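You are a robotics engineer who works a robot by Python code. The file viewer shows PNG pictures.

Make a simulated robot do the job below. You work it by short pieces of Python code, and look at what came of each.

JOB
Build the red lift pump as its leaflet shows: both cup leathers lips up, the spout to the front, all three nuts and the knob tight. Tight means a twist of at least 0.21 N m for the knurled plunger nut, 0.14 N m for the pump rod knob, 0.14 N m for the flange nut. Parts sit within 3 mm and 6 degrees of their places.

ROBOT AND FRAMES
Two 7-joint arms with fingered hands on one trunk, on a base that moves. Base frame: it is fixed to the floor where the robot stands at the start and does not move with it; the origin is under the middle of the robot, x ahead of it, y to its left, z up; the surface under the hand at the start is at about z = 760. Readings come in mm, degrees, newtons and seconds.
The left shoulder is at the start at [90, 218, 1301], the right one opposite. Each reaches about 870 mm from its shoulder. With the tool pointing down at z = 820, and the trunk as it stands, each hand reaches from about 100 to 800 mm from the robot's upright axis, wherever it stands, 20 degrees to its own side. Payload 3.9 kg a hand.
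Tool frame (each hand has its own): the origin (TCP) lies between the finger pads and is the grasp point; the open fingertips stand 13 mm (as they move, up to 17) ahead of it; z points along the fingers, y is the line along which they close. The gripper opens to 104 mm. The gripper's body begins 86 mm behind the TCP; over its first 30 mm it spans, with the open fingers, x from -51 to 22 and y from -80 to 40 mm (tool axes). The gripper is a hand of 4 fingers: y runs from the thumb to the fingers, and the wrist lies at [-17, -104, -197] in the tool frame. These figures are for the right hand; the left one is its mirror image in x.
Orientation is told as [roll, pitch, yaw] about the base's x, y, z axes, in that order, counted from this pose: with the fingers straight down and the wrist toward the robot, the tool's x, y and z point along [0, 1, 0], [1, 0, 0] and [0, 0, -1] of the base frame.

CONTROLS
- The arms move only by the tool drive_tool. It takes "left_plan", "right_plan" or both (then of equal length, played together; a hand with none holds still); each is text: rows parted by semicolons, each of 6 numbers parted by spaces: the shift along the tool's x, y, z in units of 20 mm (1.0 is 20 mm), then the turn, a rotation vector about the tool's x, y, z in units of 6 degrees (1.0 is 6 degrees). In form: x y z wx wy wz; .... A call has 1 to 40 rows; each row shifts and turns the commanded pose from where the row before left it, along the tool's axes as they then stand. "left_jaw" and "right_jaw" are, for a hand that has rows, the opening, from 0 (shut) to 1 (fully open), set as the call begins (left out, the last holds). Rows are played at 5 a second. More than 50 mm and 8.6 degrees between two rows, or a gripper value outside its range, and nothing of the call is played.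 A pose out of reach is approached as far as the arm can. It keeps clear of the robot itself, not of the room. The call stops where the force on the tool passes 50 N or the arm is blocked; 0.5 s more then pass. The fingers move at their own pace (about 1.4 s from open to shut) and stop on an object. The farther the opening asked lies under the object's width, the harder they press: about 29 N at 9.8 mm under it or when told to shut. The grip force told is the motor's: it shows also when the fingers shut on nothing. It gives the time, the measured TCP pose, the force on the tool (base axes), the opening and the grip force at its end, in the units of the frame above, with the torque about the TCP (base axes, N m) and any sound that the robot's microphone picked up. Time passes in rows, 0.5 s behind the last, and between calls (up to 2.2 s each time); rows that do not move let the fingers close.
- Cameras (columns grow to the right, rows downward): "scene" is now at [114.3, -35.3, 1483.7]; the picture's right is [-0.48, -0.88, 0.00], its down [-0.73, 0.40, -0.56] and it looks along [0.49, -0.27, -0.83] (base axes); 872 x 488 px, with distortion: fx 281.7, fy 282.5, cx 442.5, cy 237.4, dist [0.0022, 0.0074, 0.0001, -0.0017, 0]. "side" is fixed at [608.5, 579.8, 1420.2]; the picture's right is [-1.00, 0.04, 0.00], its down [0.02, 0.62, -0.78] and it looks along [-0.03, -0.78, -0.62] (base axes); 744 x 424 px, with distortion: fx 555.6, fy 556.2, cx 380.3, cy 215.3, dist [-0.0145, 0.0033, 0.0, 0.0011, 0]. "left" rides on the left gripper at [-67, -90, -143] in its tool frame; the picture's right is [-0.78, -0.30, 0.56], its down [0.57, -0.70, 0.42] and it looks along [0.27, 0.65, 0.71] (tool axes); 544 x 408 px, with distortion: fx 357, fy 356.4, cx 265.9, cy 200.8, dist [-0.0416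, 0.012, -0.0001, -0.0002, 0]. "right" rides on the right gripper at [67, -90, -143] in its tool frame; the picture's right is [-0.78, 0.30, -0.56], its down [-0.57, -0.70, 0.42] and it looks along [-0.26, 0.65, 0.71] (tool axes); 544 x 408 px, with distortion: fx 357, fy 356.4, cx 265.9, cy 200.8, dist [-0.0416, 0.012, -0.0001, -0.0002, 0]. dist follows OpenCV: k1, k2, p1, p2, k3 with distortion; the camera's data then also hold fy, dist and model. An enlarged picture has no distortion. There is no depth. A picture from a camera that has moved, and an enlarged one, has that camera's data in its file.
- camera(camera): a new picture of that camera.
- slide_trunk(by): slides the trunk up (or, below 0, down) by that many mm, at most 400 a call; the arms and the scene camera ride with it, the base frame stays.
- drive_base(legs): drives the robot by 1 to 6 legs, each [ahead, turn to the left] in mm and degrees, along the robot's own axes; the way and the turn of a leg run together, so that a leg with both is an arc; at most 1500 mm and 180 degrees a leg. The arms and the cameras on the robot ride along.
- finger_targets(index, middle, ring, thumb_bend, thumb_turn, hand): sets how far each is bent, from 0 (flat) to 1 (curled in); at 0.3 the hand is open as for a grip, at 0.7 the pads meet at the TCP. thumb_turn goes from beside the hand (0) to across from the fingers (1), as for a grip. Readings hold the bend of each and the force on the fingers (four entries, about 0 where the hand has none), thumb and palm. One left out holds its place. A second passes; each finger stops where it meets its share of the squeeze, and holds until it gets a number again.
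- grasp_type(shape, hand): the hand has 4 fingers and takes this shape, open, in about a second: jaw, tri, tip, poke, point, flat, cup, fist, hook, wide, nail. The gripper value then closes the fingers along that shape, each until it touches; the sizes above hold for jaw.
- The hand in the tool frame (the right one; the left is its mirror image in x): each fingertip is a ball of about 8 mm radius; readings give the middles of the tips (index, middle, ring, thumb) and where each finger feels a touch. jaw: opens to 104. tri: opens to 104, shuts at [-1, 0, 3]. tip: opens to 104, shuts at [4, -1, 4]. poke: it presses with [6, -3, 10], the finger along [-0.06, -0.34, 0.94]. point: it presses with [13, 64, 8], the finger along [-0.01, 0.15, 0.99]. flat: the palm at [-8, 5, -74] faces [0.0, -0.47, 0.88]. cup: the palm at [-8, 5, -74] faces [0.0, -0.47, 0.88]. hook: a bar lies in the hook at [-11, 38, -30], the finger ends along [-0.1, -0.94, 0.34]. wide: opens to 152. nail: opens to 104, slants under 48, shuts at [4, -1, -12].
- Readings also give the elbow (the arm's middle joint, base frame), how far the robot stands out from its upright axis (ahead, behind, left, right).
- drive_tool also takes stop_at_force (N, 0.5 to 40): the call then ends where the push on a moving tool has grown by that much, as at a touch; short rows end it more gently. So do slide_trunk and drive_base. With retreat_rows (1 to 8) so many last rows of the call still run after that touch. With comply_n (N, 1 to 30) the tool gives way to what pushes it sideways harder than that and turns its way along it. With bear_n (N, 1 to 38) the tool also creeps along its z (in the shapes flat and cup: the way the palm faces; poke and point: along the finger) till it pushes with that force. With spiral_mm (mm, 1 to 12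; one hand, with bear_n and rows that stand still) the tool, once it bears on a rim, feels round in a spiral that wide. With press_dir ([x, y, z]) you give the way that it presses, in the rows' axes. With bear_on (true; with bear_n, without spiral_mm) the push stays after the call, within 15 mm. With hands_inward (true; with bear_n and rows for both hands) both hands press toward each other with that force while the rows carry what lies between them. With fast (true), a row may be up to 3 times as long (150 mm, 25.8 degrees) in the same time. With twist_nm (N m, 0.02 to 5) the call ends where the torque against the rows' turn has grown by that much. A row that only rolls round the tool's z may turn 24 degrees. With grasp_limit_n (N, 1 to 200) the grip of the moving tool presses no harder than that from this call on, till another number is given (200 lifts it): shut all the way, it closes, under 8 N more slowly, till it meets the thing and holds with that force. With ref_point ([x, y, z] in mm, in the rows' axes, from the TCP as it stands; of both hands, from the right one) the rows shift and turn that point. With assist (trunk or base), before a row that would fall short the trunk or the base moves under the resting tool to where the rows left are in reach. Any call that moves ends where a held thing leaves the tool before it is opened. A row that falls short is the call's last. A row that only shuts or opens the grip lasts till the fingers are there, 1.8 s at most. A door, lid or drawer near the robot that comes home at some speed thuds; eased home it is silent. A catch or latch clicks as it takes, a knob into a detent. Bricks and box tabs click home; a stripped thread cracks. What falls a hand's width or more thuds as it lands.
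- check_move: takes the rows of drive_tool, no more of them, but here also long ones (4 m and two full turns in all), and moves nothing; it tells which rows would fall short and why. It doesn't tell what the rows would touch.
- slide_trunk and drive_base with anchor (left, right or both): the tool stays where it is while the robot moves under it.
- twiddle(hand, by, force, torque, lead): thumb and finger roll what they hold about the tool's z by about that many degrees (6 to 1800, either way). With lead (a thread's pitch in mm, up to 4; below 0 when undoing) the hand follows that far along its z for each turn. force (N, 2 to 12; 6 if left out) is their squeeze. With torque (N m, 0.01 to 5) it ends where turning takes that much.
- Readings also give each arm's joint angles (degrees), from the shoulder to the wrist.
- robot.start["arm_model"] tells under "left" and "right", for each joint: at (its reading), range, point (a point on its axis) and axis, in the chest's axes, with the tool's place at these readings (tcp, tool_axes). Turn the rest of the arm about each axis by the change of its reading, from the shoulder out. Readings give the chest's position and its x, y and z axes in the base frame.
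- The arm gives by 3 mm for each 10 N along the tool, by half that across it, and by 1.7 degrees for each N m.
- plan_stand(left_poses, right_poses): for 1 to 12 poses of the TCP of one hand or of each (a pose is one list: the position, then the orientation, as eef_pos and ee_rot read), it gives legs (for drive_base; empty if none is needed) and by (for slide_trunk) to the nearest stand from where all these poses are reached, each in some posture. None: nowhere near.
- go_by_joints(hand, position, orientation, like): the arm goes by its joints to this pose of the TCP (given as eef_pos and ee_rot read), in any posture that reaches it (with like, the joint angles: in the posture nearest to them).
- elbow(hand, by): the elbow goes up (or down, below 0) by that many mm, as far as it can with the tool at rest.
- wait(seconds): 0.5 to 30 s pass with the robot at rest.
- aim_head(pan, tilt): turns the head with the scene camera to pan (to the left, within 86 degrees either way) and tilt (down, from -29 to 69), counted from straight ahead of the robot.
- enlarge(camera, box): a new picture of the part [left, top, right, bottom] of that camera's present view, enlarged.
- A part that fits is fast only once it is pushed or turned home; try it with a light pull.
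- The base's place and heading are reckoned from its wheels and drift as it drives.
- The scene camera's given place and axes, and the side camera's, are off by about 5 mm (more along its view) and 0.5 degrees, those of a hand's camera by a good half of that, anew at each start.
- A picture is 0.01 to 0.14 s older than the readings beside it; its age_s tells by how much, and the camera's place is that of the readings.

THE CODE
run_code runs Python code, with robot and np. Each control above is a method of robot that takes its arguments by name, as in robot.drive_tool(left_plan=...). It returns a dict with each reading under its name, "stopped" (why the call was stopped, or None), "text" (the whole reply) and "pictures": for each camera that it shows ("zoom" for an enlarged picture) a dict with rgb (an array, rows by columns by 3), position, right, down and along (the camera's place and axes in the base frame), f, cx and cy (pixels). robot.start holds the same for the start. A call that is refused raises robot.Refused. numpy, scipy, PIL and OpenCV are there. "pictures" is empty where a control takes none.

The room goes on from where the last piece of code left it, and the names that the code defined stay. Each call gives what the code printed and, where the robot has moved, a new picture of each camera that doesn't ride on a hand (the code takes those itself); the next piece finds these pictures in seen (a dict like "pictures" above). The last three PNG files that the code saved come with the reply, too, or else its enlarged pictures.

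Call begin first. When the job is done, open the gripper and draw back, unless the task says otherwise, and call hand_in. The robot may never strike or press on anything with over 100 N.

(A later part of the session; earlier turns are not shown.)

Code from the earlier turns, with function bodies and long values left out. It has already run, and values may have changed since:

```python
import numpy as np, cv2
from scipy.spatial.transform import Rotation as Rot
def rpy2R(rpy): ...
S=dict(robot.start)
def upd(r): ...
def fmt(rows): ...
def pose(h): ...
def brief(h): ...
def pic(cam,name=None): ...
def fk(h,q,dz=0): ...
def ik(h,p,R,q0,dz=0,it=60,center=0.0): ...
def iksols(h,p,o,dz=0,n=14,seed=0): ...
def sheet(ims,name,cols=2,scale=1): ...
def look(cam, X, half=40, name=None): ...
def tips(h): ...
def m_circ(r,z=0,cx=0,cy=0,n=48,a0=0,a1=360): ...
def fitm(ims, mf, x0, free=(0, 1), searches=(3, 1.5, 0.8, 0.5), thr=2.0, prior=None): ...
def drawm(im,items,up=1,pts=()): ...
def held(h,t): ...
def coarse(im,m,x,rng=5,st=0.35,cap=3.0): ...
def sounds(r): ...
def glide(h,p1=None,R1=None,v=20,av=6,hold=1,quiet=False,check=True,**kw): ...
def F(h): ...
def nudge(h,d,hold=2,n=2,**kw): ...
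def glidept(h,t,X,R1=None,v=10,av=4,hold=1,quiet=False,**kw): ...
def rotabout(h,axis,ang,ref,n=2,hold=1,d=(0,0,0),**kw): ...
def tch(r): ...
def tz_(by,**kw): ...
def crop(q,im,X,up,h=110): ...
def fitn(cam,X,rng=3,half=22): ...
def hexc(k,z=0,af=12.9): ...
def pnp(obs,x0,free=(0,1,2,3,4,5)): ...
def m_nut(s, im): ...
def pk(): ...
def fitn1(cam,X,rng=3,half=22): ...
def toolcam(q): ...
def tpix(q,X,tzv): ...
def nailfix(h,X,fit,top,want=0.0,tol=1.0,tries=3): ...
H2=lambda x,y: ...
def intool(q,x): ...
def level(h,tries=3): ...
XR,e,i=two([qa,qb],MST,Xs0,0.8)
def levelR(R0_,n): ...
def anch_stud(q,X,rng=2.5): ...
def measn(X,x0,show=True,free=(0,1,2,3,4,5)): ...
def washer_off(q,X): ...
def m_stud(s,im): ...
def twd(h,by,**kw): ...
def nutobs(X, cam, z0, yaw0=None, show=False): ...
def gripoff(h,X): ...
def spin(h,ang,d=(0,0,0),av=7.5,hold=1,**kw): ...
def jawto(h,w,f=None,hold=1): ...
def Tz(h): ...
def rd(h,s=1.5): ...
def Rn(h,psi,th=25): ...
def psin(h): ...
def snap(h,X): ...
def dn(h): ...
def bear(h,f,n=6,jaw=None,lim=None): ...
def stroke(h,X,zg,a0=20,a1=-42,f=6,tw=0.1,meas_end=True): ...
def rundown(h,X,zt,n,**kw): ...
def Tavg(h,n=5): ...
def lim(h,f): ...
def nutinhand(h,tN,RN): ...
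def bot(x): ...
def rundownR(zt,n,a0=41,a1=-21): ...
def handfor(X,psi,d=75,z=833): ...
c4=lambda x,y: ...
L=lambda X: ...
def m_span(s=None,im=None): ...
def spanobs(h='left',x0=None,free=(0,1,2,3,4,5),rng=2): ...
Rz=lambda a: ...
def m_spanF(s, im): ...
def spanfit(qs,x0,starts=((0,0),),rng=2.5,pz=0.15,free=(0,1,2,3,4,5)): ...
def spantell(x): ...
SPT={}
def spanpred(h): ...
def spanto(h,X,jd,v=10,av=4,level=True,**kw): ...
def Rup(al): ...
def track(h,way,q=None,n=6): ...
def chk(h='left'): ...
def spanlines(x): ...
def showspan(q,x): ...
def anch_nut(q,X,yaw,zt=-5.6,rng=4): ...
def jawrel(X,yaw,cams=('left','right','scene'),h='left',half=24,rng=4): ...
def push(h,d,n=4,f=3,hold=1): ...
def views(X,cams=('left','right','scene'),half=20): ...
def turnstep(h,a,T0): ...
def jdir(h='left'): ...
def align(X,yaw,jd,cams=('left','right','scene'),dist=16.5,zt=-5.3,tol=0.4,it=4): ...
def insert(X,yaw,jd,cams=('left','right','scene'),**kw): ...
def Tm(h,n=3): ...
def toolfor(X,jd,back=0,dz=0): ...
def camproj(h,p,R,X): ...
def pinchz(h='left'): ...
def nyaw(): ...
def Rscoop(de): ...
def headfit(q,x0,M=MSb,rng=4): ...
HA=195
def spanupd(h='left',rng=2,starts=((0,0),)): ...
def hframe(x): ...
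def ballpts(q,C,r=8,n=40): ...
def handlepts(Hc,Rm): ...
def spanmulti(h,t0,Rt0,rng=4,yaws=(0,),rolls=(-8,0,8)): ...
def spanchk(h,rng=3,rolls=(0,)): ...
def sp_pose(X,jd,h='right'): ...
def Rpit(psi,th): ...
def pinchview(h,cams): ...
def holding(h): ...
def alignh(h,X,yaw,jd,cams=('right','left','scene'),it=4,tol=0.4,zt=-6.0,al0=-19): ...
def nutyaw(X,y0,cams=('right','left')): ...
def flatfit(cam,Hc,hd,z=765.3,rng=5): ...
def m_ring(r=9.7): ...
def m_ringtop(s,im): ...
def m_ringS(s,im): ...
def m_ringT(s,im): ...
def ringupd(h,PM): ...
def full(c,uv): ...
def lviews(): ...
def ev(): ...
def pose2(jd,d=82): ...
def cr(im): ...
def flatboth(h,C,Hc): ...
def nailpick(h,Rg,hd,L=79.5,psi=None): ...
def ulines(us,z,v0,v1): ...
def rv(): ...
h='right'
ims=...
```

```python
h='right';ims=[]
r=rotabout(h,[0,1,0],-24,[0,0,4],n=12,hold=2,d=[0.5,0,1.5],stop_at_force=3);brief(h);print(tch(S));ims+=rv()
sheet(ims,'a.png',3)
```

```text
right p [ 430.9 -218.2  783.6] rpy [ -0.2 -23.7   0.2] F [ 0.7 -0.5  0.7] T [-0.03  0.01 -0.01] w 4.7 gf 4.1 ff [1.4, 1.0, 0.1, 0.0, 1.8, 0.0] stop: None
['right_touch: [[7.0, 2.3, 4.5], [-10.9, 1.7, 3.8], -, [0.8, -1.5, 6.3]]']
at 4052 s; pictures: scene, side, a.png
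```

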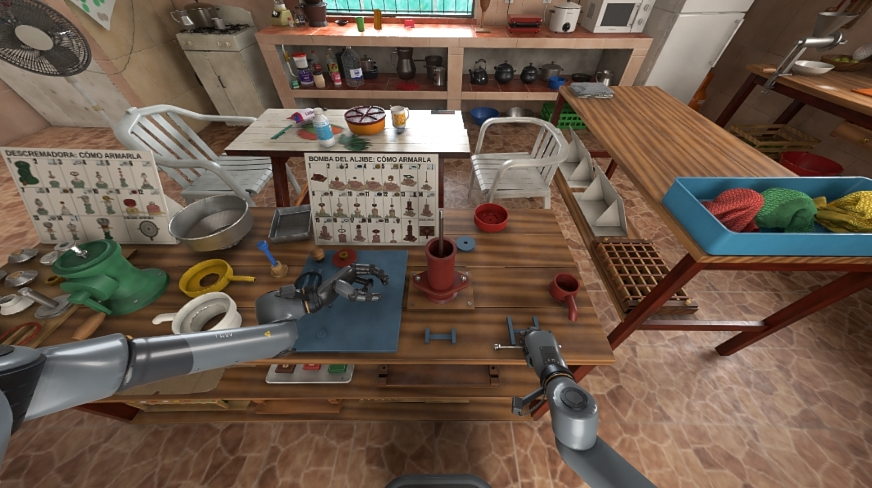

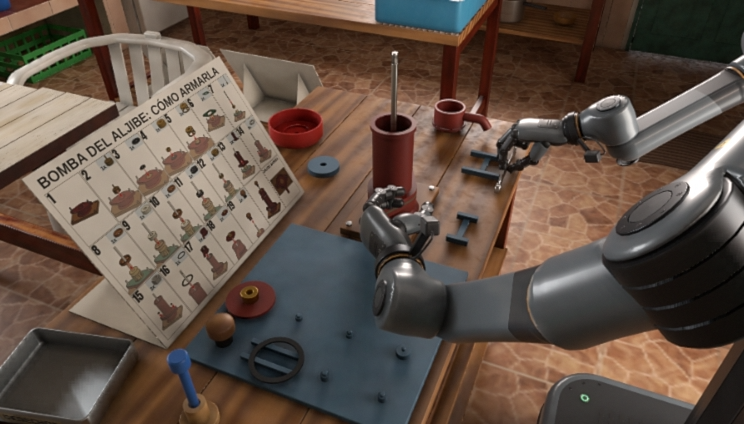

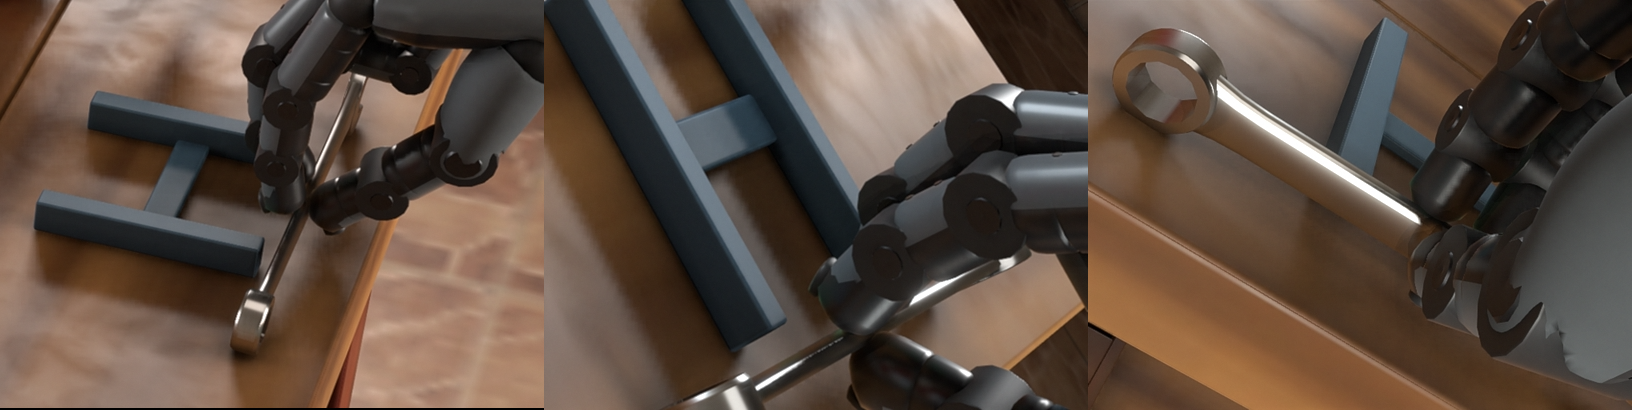

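```python
h='right';ims=[]
nudge(h,[0,0,-0.7],n=2);print(F(h))
jawto(h,0.12,4,hold=3);brief(h);print(tch(S),S['right_fingertips']);ims+=rv()
C=held(h,(0,0,4));print(C)
glidept(h,(0,0,4),[C[0],C[1],776],rpy2R([0,0,0]),v=3,av=2,stop_at_force=2);print(tch(S));ims+=rv()
sheet(ims,'a.png',3)
```

```text
[ 0.1  -0.17  2.6 ]
right p [ 431.3 -217.8  781.3] rpy [ -0.2 -23.7   0.2] F [-0.9  0.1  0.7] T [-0.01 -0.01 -0.01] w 11.6 gf 0.1 ff [0.0, 0.0, 0.1, 0.0, 0.0, 0.1] stop: None
[] [[8.5, 14.1, 4.4], [-10.7, 13.6, 4.5], [-29.8, -6.8, -54.3], [-0.5, -14.7, 3.0]]
[ 432.89 -217.82  777.64]
  at [ 433.7 -219.   776.3] F [0.2 0.3 0.4] [-5.4, 52.3, -46.8, 113.7, -6.3, -49.9, 68.0] 
[]
at 4059 s; pictures: scene, side, a.png
```

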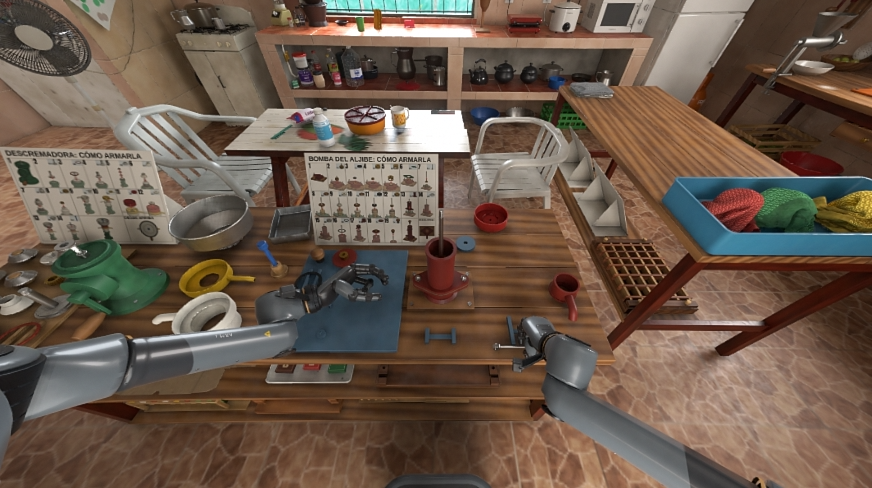

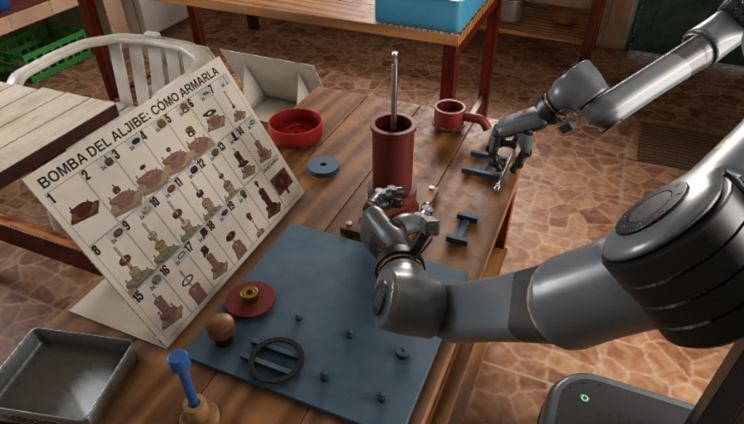

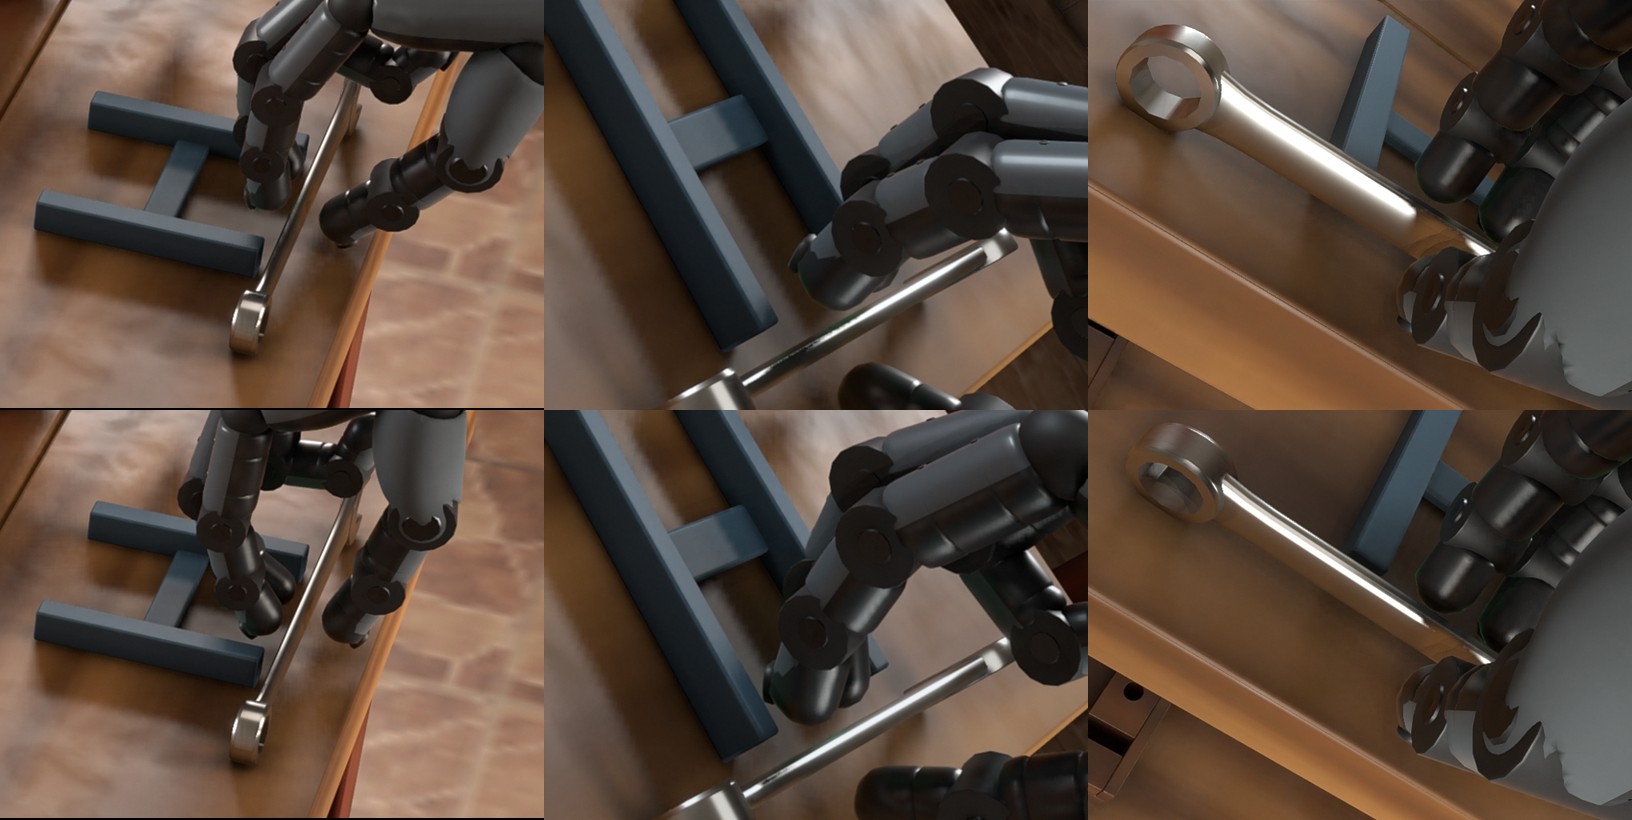

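```python
h='right';ims=[]
p,R=pose(h);r=push(h,[0.3,-222.5-p[1],773.6-p[2]],n=10,f=2,hold=2);print(tch(S));ims+=rv()
for w,f in ((0.06,4),(0.0,6),(0.0,10)):
    jawto(h,w,f,hold=4);print(w,S['right_gripper_width'],S['right_fingertips'],tch(S),S['right_finger forces'])
ims+=rv();brief(h)
sheet(ims,'a.png',3)
```

```text
right p [ 432.8 -221.3  773.3] rpy [-0.  -0.4 -0. ] F [ 0.9 -0.3  0.1] T [-0.04  0.02  0.  ] w 14.3 gf 0.0 ff [0.1, 0.1, 0.0, 0.0, 0.0, 0.0] stop: None
[]
0.06 7.6 [[7.8, 9.9, 3.8], [-10.8, 8.8, 4.0], [-30.4, -7.0, -59.6], [0.7, -9.2, 1.7]] ['right_touch: [[6.9, 3.1, 3.4], [-11.0, 2.2, 3.3], -, [-0.5, -1.7, 1.9]]'] [0.3, 0.7, 0.0, 0.1, 1.0, 0.1]
0.0 7.4 [[7.8, 9.9, 3.8], [-11.2, 7.9, 4.2], [-29.6, -5.3, -63.6], [0.7, -9.2, 1.7]] ['right_touch: [[8.2, 2.6, 2.3], [-10.8, 1.7, 3.2], -, [0.2, -2.4, 1.5]]'] [1.1, 1.5, 0.0, 0.1, 2.7, 0.0]
0.0 5.2 [[7.9, 8.9, 4.4], [-11.2, 7.9, 4.2], [-29.6, -5.3, -63.6], [0.7, -8.6, 2.1]] ['right_touch: [[7.6, 3.4, 2.0], [-10.9, 1.4, 1.7], -, [-0.3, -2.1, 2.0]]'] [3.5, 3.0, 0.0, 0.0, 6.6, 0.0]
right p [ 433.  -221.1  773.4] rpy [ 0.1 -0.4 -0. ] F [ 0.1  0.2 -0.9] T [0.03 0.03 0.01] w 5.2 gf 9.7 ff [3.5, 3.0, 0.0, 0.0, 6.6, 0.0] stop: None
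at 4065 s; pictures: scene, side, a.png
```

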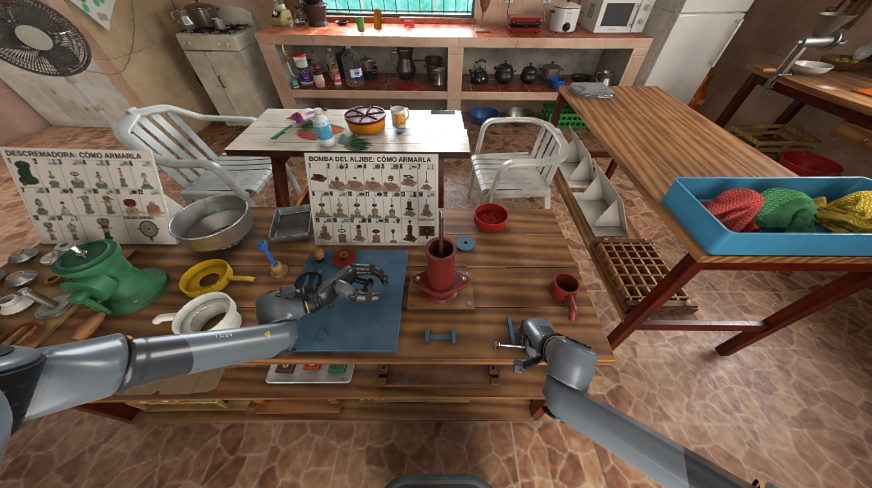

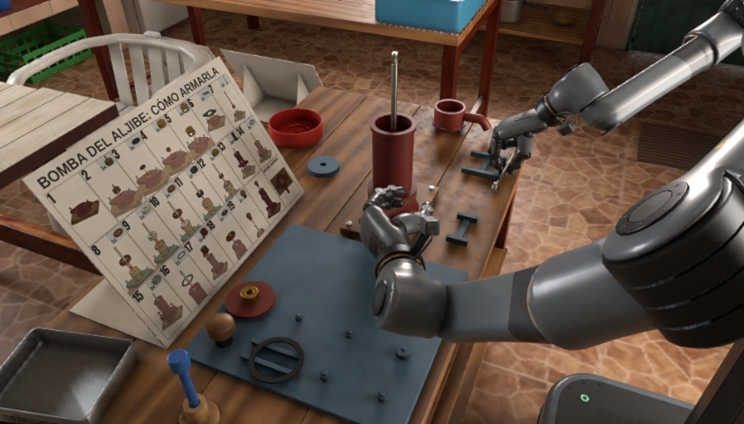

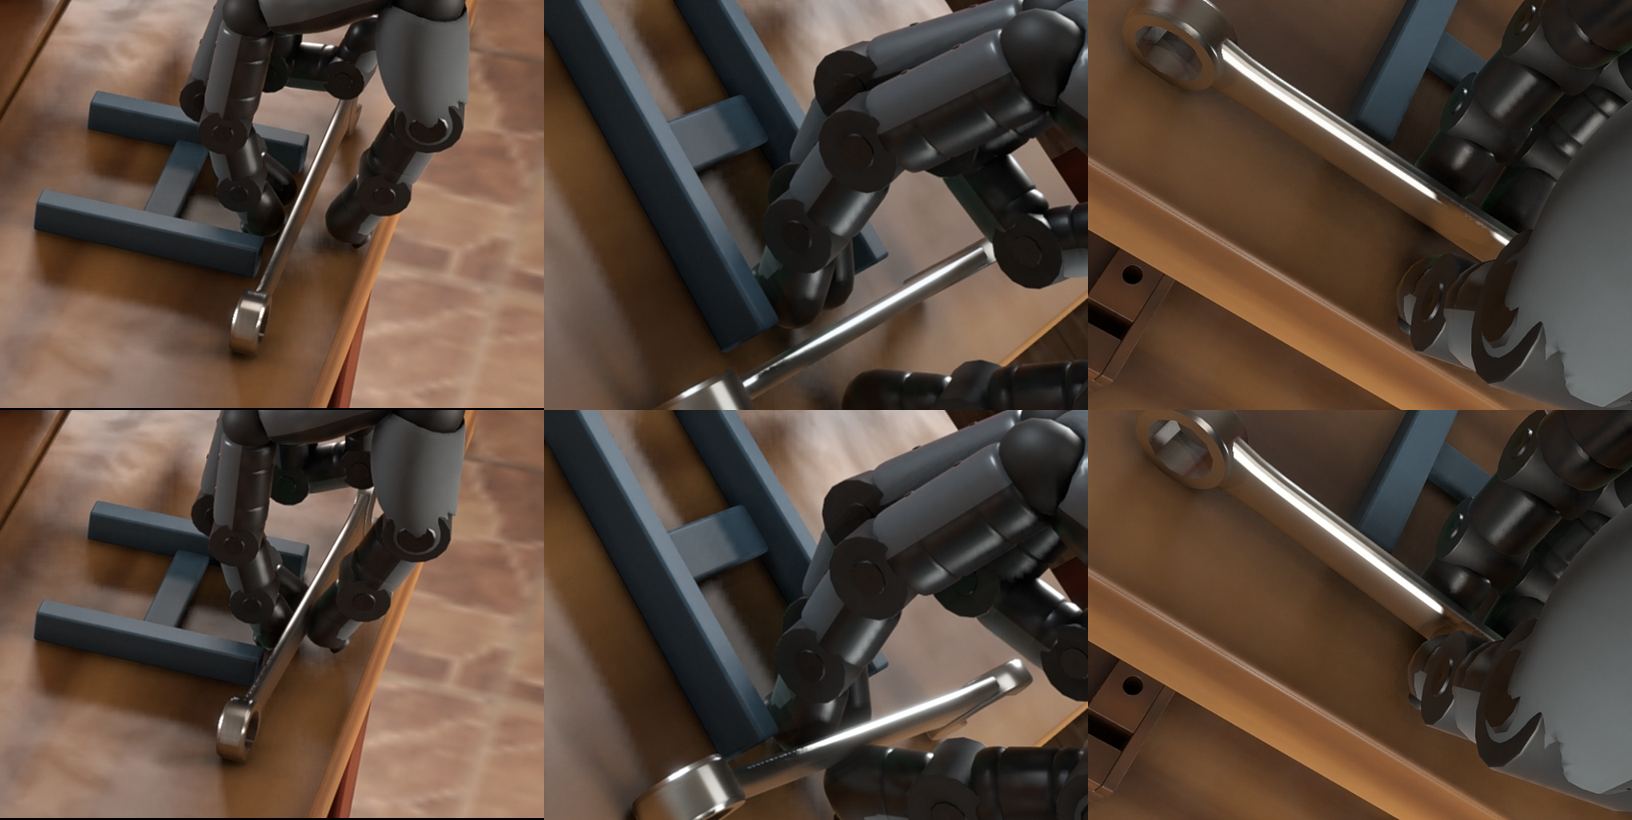

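```python
h='right';ims=[]
tz_(22);p,R=pose(h);glide(h,[500,-215,798],v=8);print(tch(S),S['right_finger forces'],S['right_fingertips'])
def m_ringU(s,im): return np.vstack([m_circ(9.85,n=48),m_circ(7.1,n=36)])
def ringtool(h,C0,R0_,rng=5):
    # ring face toward the thumb, in the tool frame
    q=look(h,held(h,C0),18);tc=toolcam(q);tc['rgb']=q['rgb'];M=m_ringU(0,0);best=None
    for dy in (-3,0,3):
        x0=np.r_[q['tcp']+q['R']@(np.array(C0)+[0,dy,0]),np.degrees(Rot.from_matrix(q['R']@R0_).as_rotvec())]
        x,n,m=fitm([q],M,coarse(q,M,x0,rng),free=(0,1,2,3,4,5),searches=(1.2,.8,.5,.35),prior=np.array([.01,.01,.01,.003,.003,.003]))
        if best is None or n>best[1]: best=(x,n,m)
    x,n,m=best;t=intool(q,x);print('  ring in tool',t[0].round(1),'normal',t[1][:,2].round(2),n,m);return t,n,drawm(q,[(M,x)])
Rh0=np.c_[[-1,0,0],[0,0,-1],[0,-1,0]].astype(float);print(np.linalg.det(Rh0))
t,n,im=ringtool(h,(73.5,0,2),Rh0);ims.append(im)
G=held(h,(0,0,0))
ims+=[cr(look('side',G,70)['rgb']),cr(look('scene',G,70)['rgb']),pic(h)['rgb']]
sheet(ims,'a.png',2)
```

```text
right p [ 500.4 -215.4  798. ] rpy [ 0.1 -0.3  0. ] F [ 1.1 -0.1  0. ] T [ 0.02 -0.05  0.  ] w 5.1 gf 10.7 ff [4.0, 2.9, 0.0, 0.1, 6.9, 0.1] stop: None
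['right_touch: [[8.2, 3.1, 3.3], [-10.6, 1.2, 1.8], -, [0.6, -2.2, 2.0]]'] [4.0, 2.9, 0.0, 0.1, 6.9, 0.1] [[7.9, 9.4, 3.3], [-11.2, 7.9, 4.2], [-29.6, -5.3, -63.6], [0.7, -8.6, 2.1]]
1.0
  ring in tool [73.3 -1.8 -1.1] normal [ 0.09 -0.99 -0.09] 87 0.02
at 4069 s; pictures: scene, side, a.png
```

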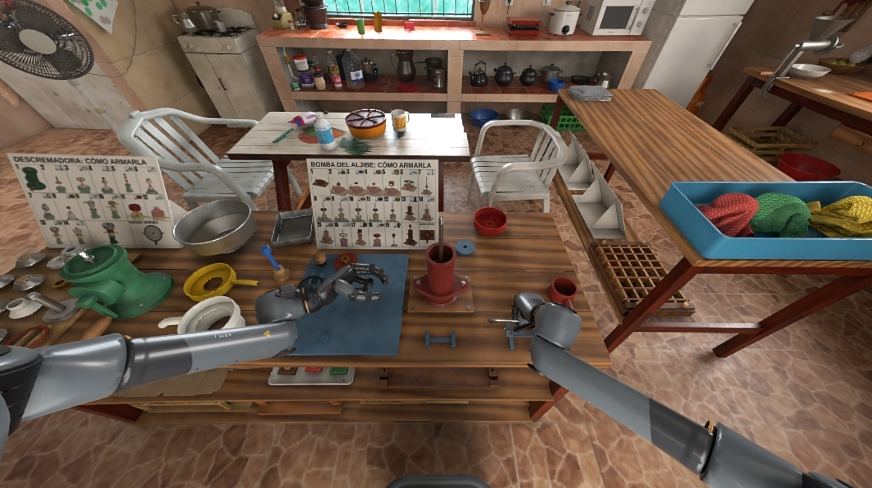

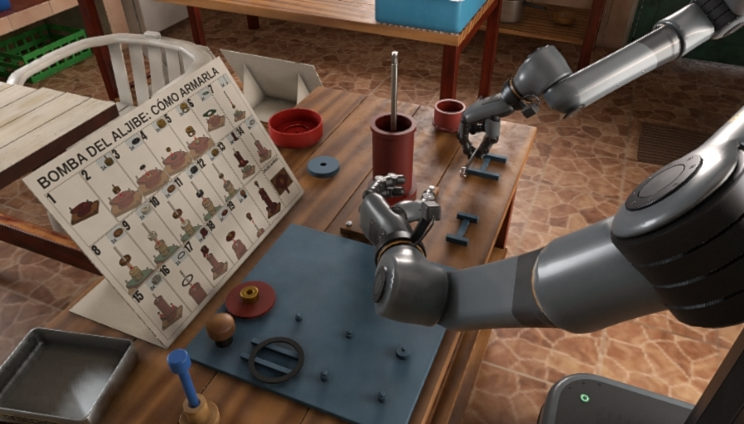

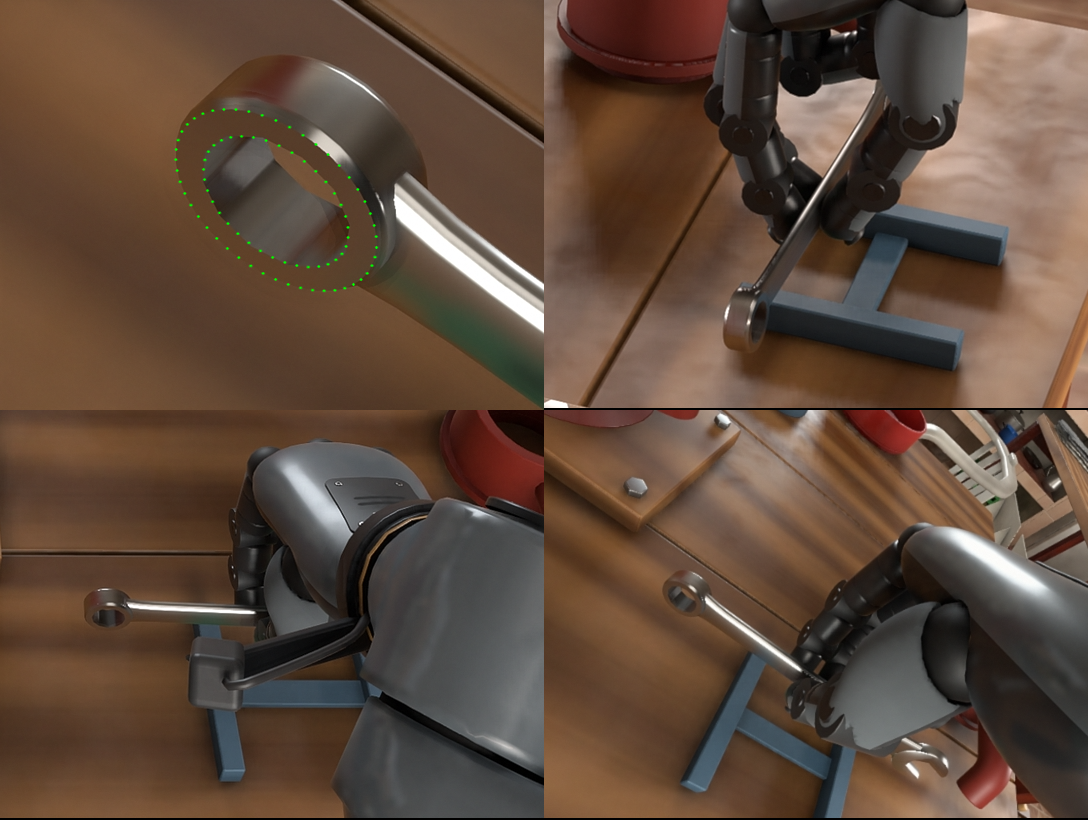

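```python
import inspect
print(SPT, HA)
brief('right'); brief('left')
ims=[robot.camera(camera=c)['pictures'][c]['rgb'] for c in ['right','left']]
from PIL import Image
Image.fromarray(np.hstack(ims)).save('a.png')
```

```text
{'left': (array([-81.44,   2.22,   2.65]), array([[-0.96,  0.29, -0.05],
       [ 0.07,  0.03, -1.  ],
       [-0.29, -0.96, -0.05]])), 'right': (array([-62.51,  18.3 ,  -6.6 ]), array([[-1.  ,  0.06, -0.05],
       [ 0.06,  1.  , -0.03],
       [ 0.04, -0.03, -1.  ]]))} 195
right p [ 500.4 -215.4  798. ] rpy [ 0.1 -0.3  0. ] F [ 1.1 -0.1  0. ] T [ 0.02 -0.05  0.  ] w 5.1 gf 10.7 ff [4.0, 2.9, 0.0, 0.1, 6.9, 0.1] stop: None
left p [519.2 141.1 932.1] rpy [-79.7  -0.2  -9.9] F [ 0.6 -0.5  0.2] T [0.01 0.01 0.03] w 30.7 gf 0.1 ff [0.0, 0.0, 0.0, 0.0, 0.1, 0.0] stop: None
at 4069 s; pictures: a.png
```

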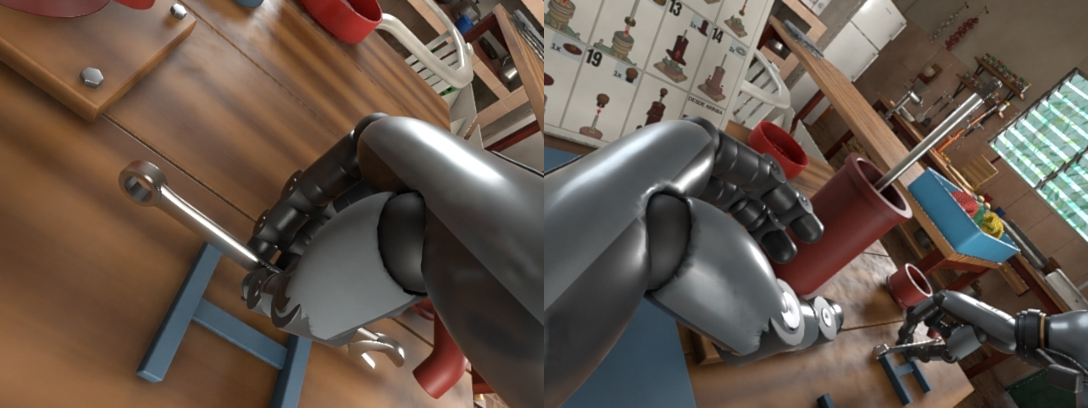

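```python
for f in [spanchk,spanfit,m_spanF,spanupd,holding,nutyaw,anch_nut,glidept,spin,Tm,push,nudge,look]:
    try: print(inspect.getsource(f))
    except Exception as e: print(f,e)
Rh=np.c_[[-1,-0.07,0],[0,0,-1],[0.07,-1,-0.09]];u_,s_,vt_=np.linalg.svd(Rh);Rh=u_@vt_;print(Rh.round(2),np.linalg.det(Rh))
SPT['right']=(np.array([-77.5,-9.5,0.]),Rh@Rz(-15))
q=look('right',held('right',SPT['right'][0]),25);x=spanpred('right');m_spanF.x=x;M=m_spanF(0,q)
sheet([drawm(q,[(M,x)])],'a.png',1)
```

```text
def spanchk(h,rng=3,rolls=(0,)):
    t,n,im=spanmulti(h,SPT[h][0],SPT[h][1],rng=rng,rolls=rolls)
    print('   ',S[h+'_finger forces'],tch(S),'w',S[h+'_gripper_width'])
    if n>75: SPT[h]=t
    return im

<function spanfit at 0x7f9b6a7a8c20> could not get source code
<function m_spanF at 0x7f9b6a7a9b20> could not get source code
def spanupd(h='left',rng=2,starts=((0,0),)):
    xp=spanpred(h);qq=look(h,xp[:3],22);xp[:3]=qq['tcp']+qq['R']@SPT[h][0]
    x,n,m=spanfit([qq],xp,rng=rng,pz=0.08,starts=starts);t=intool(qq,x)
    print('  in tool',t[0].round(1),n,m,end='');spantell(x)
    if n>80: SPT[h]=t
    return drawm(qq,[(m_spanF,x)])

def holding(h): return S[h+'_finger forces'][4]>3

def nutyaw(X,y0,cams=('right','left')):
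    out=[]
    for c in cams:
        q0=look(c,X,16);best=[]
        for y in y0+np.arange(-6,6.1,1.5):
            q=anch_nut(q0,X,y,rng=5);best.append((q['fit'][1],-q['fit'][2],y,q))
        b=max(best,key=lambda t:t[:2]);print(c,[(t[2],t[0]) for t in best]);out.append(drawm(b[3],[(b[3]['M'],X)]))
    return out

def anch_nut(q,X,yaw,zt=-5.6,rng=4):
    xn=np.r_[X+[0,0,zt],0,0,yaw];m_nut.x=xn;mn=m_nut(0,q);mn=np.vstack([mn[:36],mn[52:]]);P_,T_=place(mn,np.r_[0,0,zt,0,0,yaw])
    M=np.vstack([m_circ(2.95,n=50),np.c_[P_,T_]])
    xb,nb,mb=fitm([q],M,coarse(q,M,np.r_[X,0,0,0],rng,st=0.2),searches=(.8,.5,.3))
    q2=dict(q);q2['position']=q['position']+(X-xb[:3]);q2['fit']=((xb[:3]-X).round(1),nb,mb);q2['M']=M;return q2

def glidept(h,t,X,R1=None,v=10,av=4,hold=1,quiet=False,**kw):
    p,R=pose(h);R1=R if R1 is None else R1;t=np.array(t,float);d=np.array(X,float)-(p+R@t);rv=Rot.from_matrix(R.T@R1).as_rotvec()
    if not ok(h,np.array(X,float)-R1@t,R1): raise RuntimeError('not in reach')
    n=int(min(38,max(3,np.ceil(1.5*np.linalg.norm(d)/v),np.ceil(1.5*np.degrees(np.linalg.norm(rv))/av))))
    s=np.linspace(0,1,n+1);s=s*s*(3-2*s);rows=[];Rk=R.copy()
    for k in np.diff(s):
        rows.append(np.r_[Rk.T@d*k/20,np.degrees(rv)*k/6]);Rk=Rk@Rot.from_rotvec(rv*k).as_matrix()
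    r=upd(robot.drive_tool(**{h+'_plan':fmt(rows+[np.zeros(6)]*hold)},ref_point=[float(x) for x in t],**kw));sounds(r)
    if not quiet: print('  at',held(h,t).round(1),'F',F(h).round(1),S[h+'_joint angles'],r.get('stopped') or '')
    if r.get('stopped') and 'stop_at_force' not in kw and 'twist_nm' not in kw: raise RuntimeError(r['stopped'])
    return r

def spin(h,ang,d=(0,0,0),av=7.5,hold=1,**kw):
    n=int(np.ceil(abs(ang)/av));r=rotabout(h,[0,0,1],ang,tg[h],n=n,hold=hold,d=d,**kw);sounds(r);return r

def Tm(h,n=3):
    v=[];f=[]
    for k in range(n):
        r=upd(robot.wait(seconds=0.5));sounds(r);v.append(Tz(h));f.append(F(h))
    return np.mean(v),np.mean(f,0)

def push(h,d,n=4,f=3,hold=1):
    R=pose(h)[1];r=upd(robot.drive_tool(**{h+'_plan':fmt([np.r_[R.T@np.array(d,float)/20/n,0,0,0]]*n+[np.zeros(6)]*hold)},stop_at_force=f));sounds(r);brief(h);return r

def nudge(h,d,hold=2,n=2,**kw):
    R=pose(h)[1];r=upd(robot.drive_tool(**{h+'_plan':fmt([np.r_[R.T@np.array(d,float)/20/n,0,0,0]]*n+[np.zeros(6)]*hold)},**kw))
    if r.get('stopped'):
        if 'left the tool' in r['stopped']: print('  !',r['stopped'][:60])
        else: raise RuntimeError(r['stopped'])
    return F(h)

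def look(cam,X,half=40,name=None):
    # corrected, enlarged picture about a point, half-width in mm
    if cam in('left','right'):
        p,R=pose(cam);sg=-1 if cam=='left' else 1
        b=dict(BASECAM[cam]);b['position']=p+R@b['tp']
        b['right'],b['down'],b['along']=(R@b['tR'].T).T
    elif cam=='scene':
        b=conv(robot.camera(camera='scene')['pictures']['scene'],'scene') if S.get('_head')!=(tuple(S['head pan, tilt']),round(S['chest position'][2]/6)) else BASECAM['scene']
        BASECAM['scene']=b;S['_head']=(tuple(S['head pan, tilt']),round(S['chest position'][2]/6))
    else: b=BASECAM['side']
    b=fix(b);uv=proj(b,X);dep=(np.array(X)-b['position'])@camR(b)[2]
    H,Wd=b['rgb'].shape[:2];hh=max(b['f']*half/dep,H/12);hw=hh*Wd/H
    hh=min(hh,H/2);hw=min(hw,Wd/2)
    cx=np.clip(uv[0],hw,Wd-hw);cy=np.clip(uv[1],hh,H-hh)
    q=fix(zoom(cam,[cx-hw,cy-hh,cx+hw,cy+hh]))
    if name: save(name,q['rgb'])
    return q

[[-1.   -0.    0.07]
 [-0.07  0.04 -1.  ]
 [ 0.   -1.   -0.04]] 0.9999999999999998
at 4069 s; pictures: a.png
```

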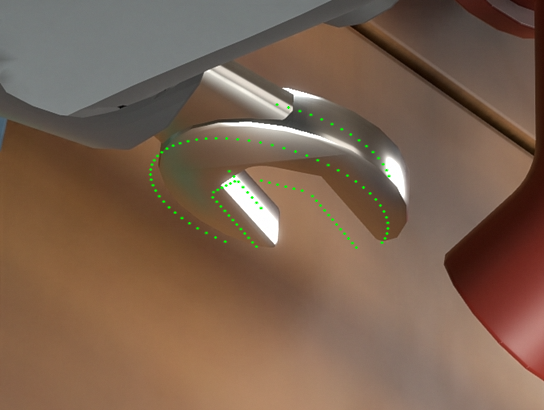

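```python
t,n,im=spanmulti('right',SPT['right'][0],SPT['right'][1],rng=4,rolls=(0,))
print(t[0].round(1),t[1].round(2),n)
q=look('left',held('right',t[0]),30)
sheet([im,q['rgb']],'a.png',2)
```

```text
[93] head in tool [-76.3  -9.8  -3.7] 93 0.05
   handle dir [-1.   -0.07 -0.05] normal [ 0.08 -0.99 -0.1 ] handle middle at pinch [-0.5 -1.5  0. ]
[-76.3  -9.8  -3.7] [[-0.97 -0.22  0.08]
 [-0.1   0.08 -0.99]
 [ 0.21 -0.97 -0.1 ]] 93
at 4069 s; pictures: a.png
```

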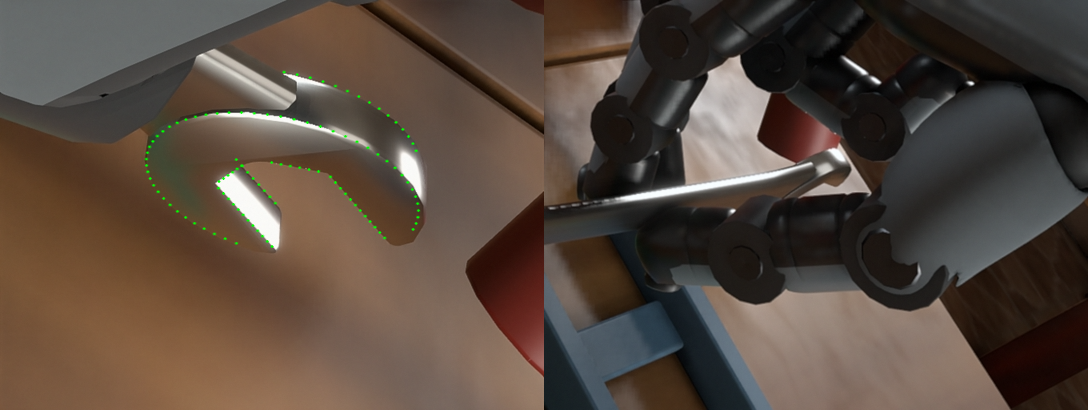

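```python
SPT['right']=t
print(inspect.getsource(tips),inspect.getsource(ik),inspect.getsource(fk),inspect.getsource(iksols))
print(tips('right'))
print(S['right_joint angles'],S['chest position'])
p,R=pose('right')
for k,v in S.items():
    if k.startswith('right'): print(k,v)
print(robot.start['arm_model']['right'])
for jd in (90,60,35,20):
    p1,R1=sp_pose(XR+[0,0,-6],jd);print(jd,p1.round(0),R1[:,2].round(2),R1[:,1].round(2))
```

```text
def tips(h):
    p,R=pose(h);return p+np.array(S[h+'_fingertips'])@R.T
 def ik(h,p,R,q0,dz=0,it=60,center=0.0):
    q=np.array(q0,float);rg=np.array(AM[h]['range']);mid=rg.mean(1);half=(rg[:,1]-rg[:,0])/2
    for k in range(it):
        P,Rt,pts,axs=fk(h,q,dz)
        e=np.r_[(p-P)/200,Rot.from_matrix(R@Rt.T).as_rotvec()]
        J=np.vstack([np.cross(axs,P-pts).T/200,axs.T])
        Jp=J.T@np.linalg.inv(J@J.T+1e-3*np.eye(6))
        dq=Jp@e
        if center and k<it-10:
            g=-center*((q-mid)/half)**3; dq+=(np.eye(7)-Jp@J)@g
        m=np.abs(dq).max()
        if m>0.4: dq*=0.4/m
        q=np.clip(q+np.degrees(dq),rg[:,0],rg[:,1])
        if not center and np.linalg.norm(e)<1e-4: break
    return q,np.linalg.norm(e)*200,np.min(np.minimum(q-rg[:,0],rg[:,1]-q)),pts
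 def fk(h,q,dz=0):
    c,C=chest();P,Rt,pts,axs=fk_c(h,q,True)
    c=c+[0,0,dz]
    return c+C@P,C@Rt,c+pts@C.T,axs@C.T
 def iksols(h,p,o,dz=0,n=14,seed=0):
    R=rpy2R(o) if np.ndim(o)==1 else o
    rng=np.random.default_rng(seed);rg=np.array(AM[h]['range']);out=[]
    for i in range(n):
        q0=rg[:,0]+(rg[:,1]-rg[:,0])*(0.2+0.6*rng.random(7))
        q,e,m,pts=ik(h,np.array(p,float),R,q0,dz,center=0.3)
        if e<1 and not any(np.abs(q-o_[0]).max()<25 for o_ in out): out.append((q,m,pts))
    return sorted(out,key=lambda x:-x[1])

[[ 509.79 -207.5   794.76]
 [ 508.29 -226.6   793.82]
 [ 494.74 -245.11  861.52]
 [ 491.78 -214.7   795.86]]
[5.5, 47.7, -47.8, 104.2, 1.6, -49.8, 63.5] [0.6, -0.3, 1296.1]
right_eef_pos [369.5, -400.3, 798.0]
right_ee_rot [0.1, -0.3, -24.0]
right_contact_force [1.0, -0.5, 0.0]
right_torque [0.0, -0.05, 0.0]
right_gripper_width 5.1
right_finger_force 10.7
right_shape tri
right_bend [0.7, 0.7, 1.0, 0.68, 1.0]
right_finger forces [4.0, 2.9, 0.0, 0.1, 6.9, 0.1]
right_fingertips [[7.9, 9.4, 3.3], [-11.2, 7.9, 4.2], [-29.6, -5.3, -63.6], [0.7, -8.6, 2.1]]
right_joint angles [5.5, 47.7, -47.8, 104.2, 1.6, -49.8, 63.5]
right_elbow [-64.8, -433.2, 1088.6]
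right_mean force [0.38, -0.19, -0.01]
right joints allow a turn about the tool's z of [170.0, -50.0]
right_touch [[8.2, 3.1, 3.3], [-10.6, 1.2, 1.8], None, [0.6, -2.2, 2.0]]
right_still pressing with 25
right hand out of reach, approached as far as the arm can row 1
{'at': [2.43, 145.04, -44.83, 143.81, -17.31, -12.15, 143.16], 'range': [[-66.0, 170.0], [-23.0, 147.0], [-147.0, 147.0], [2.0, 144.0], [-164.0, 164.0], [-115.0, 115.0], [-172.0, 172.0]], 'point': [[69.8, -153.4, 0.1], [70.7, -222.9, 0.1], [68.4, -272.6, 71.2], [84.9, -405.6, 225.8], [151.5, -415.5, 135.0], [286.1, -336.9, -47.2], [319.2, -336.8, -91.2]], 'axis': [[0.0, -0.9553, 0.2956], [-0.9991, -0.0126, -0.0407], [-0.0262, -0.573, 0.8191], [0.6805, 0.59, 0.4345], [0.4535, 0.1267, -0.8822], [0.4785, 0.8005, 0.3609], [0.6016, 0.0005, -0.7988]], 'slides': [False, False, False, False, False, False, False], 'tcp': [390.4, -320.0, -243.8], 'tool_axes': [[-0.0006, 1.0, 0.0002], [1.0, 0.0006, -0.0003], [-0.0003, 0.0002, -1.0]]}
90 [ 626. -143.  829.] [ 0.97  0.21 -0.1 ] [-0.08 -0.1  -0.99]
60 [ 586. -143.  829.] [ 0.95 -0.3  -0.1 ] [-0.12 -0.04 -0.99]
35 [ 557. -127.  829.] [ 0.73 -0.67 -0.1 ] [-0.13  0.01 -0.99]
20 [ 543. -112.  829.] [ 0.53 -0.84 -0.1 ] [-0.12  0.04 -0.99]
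at 4069 s; pictures: none, as the robot has not moved
```

```python
h='right'
pE,RE=sp_pose(XR+[0,-55,15],90)
for q,m,pts in iksols(h,pE,RE,dz=-56): print(q.round(0),round(m),pts[3].round(0))
q1,e,m,pts=ik(h,pE,RE,[38,54,-81,97,-7,-37,-91],-56);print(q1.round(0),e)
p,R=pose(h)
q0,e,m,pts=ik(h,p+[0,0,40],R,S['right_joint angles'],-56);print(q0.round(0),e)
t0,Rt0=SPT[h];ring_t=np.array([73.3,1.,-1.])
for s in np.linspace(0,1,11):
    P_,R_,pts,ax=fk(h,q0+(q1-q0)*s,-56)
    print(round(s,1),'tcp',P_.round(0),'z',R_[:,2].round(2),'y',R_[:,1].round(2),'head',(P_+R_@t0).round(0),'ring',(P_+R_@ring_t).round(0),'knuckle',(P_+R_@[0,45,-40]).round(0))
```

```text
[ 38.  61. -81. 101.  -4. -39. -93.] 43 [ 230. -443. 1127.]
[  19.   50.  -37.   97. -157.   42.   33.] 7 [ 182. -425. 1061.]
[  0. -18.   3.  99.  -6. -52. 157.] 5 [ 102. -133.  966.]
[ 39.  61. -81. 101.  -5. -39. -93.] 0.012915039912553206
[  7.  56. -43. 120.  11. -61.  62.] 0.0006597499331303343
0.0 tcp [ 500. -215.  838.] z [ 0.01  0.   -1.  ] y [ 1.   -0.    0.01] head [ 491. -292.  842.] ring [ 501. -142.  839.] knuckle [ 545. -215.  878.]
0.1 tcp [ 507. -217.  831.] z [ 0.06 -0.18 -0.98] y [0.96 0.26 0.01] head [ 517. -292.  849.] ring [ 489. -148.  818.] knuckle [ 548. -198.  871.]
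0.2 tcp [ 517. -221.  827.] z [ 0.15 -0.35 -0.93] y [ 0.86  0.5  -0.05] head [ 544. -285.  860.] ring [ 482. -162.  800.] knuckle [ 549. -185.  862.]
0.3 tcp [ 529. -225.  825.] z [ 0.29 -0.47 -0.83] y [ 0.71  0.69 -0.15] head [ 570. -272.  870.] ring [ 482. -184.  787.] knuckle [ 549. -175.  852.]
0.4 tcp [ 543. -228.  826.] z [ 0.45 -0.54 -0.71] y [ 0.52  0.8  -0.28] head [ 592. -253.  880.] ring [ 490. -209.  779.] knuckle [ 549. -170.  842.]
0.5 tcp [ 559. -229.  829.] z [ 0.61 -0.55 -0.57] y [ 0.33  0.83 -0.45] head [ 609. -229.  888.] ring [ 506. -234.  779.] knuckle [ 550. -170.  832.]
0.6 tcp [ 576. -228.  834.] z [ 0.76 -0.49 -0.43] y [ 0.15  0.77 -0.62] head [ 620. -202.  892.] ring [ 529. -256.  785.] knuckle [ 552. -173.  823.]
0.7 tcp [ 592. -223.  839.] z [ 0.88 -0.37 -0.29] y [ 0.    0.63 -0.78] head [ 624. -176.  890.] ring [ 556. -272.  798.] knuckle [ 556. -180.  816.]
0.8 tcp [ 606. -216.  844.] z [ 0.96 -0.2  -0.19] y [-0.09  0.42 -0.9 ] head [ 623. -152.  883.] ring [ 586. -281.  815.] knuckle [ 563. -189.  811.]
0.9 tcp [ 617. -207.  848.] z [ 0.99  0.   -0.12] y [-0.12  0.17 -0.98] head [ 616. -134.  871.] ring [ 615. -279.  835.] knuckle [ 572. -200.  809.]
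1.0 tcp [ 626. -198.  850.] z [ 0.97  0.21 -0.1 ] y [-0.08 -0.1  -0.99] head [ 606. -124.  854.] ring [ 641. -269.  855.] knuckle [ 584. -211.  810.]
at 4069 s; pictures: none, as the robot has not moved
```

```python
def follow(h,poses,hold=1,**kw):
    p,R=pose(h);rows=[]
    for p1,R1 in poses:
        rows.append(np.r_[R.T@(p1-p)/20,np.degrees(Rot.from_matrix(R.T@R1).as_rotvec())/6]);p,R=p1,R1
    t=robot.check_move(**{h+'_plan':fmt(rows)})['text'].split('\n')[0]
    if not t.startswith('every'): raise RuntimeError(t)
    r=upd(robot.drive_tool(**{h+'_plan':fmt(rows+[np.zeros(6)]*hold)},**kw));sounds(r);brief(h);print(S[h+'_joint angles'],S['chest position'])
    if r.get('stopped'): raise RuntimeError(r['stopped'])
    return r
def jpath(h,qa,qb,s0,s1,n,lift=0,dz=0):
    out=[];pa,Ra=pose(h);Pa,Rfa,_,_=fk(h,qa+(qb-qa)*s0,dz);off=pa-(Pa+[0,0,lift*np.sin(np.pi*s0)]);dR=Rot.from_matrix(Ra@Rfa.T).as_rotvec()
    for k in np.linspace(0,1,n+1)[1:]:
        k=k*k*(3-2*k);s=s0+(s1-s0)*k;P_,R_,_,_=fk(h,qa+(qb-qa)*s,dz)
        out.append((P_+[0,0,lift*np.sin(np.pi*s)]+off*(1-k),Rot.from_rotvec(dR*(1-k)).as_matrix()@R_))
    return out
p,R=pose(h)
glide(h,p+[0,0,42],v=4)
tz_(-56,anchor='right');brief(h);print(S['right_joint angles'],S['chest position']);brief('left')
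qa=np.array(S['right_joint angles'],float);qb=ik(h,pE,RE,[38,54,-81,97,-7,-37,-91],0)[0]
follow(h,jpath(h,qa,qb,0,0.5,30,lift=25))
im=spanchk(h);sheet([im],'a.png',1)
```

```text
right p [ 501.5 -216.1  841.1] rpy [ 0.1 -0.3  0. ] F [ 0.2  0.8 -0.9] T [ 0.01  0.   -0.02] w 3.6 gf 10.1 ff [4.6, 2.8, 0.0, 0.1, 7.2, 0.0] stop: None
right p [ 499.9 -215.5  840.7] rpy [ 0.2 -0.4  0.1] F [ 0.3 -0.6 -0.3] T [ 0.03  0.   -0.02] w 3.3 gf 9.8 ff [4.4, 2.7, 0.0, 0.0, 7.2, 0.0] stop: None
[7.3, 56.7, -43.0, 120.7, 11.6, -61.1, 62.0] [-0.8, 0.5, 1240.6]
left p [519.5 140.2 877.8] rpy [-79.9  -0.2  -9.9] F [ 0.1 -0.9  0.4] T [ 0.   -0.03  0.01] w 30.7 gf 0.0 ff [0.0, 0.1, 0.0, 0.0, 0.0, 0.1] stop: None
right p [ 558.6 -230.1  853.5] rpy [-49.9  26.9  68.1] F [-0.4 -0.8 -0.9] T [-0.02  0.    0.01] w 4.2 gf 10.7 ff [4.4, 3.6, 0.1, 0.0, 7.6, 0.0] stop: None
[33.8, 65.6, -72.7, 115.1, 6.4, -50.8, -7.0] [1.1, -0.1, 1241.3]
[98] head in tool [-74.8  -9.7  -3. ] 98 0.06
   handle dir [-1.   -0.06 -0.02] normal [ 0.06 -1.   -0.04] handle middle at pinch [-0.3 -2.6 -1.6]
    [4.4, 3.6, 0.1, 0.0, 7.6, 0.0] ['right_touch: [[7.7, 2.9, 2.5], [-10.4, 1.1, 2.9], -, [0.5, -1.5, 1.8]]'] w 4.2
at 4080 s; pictures: scene, side, a.png
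```

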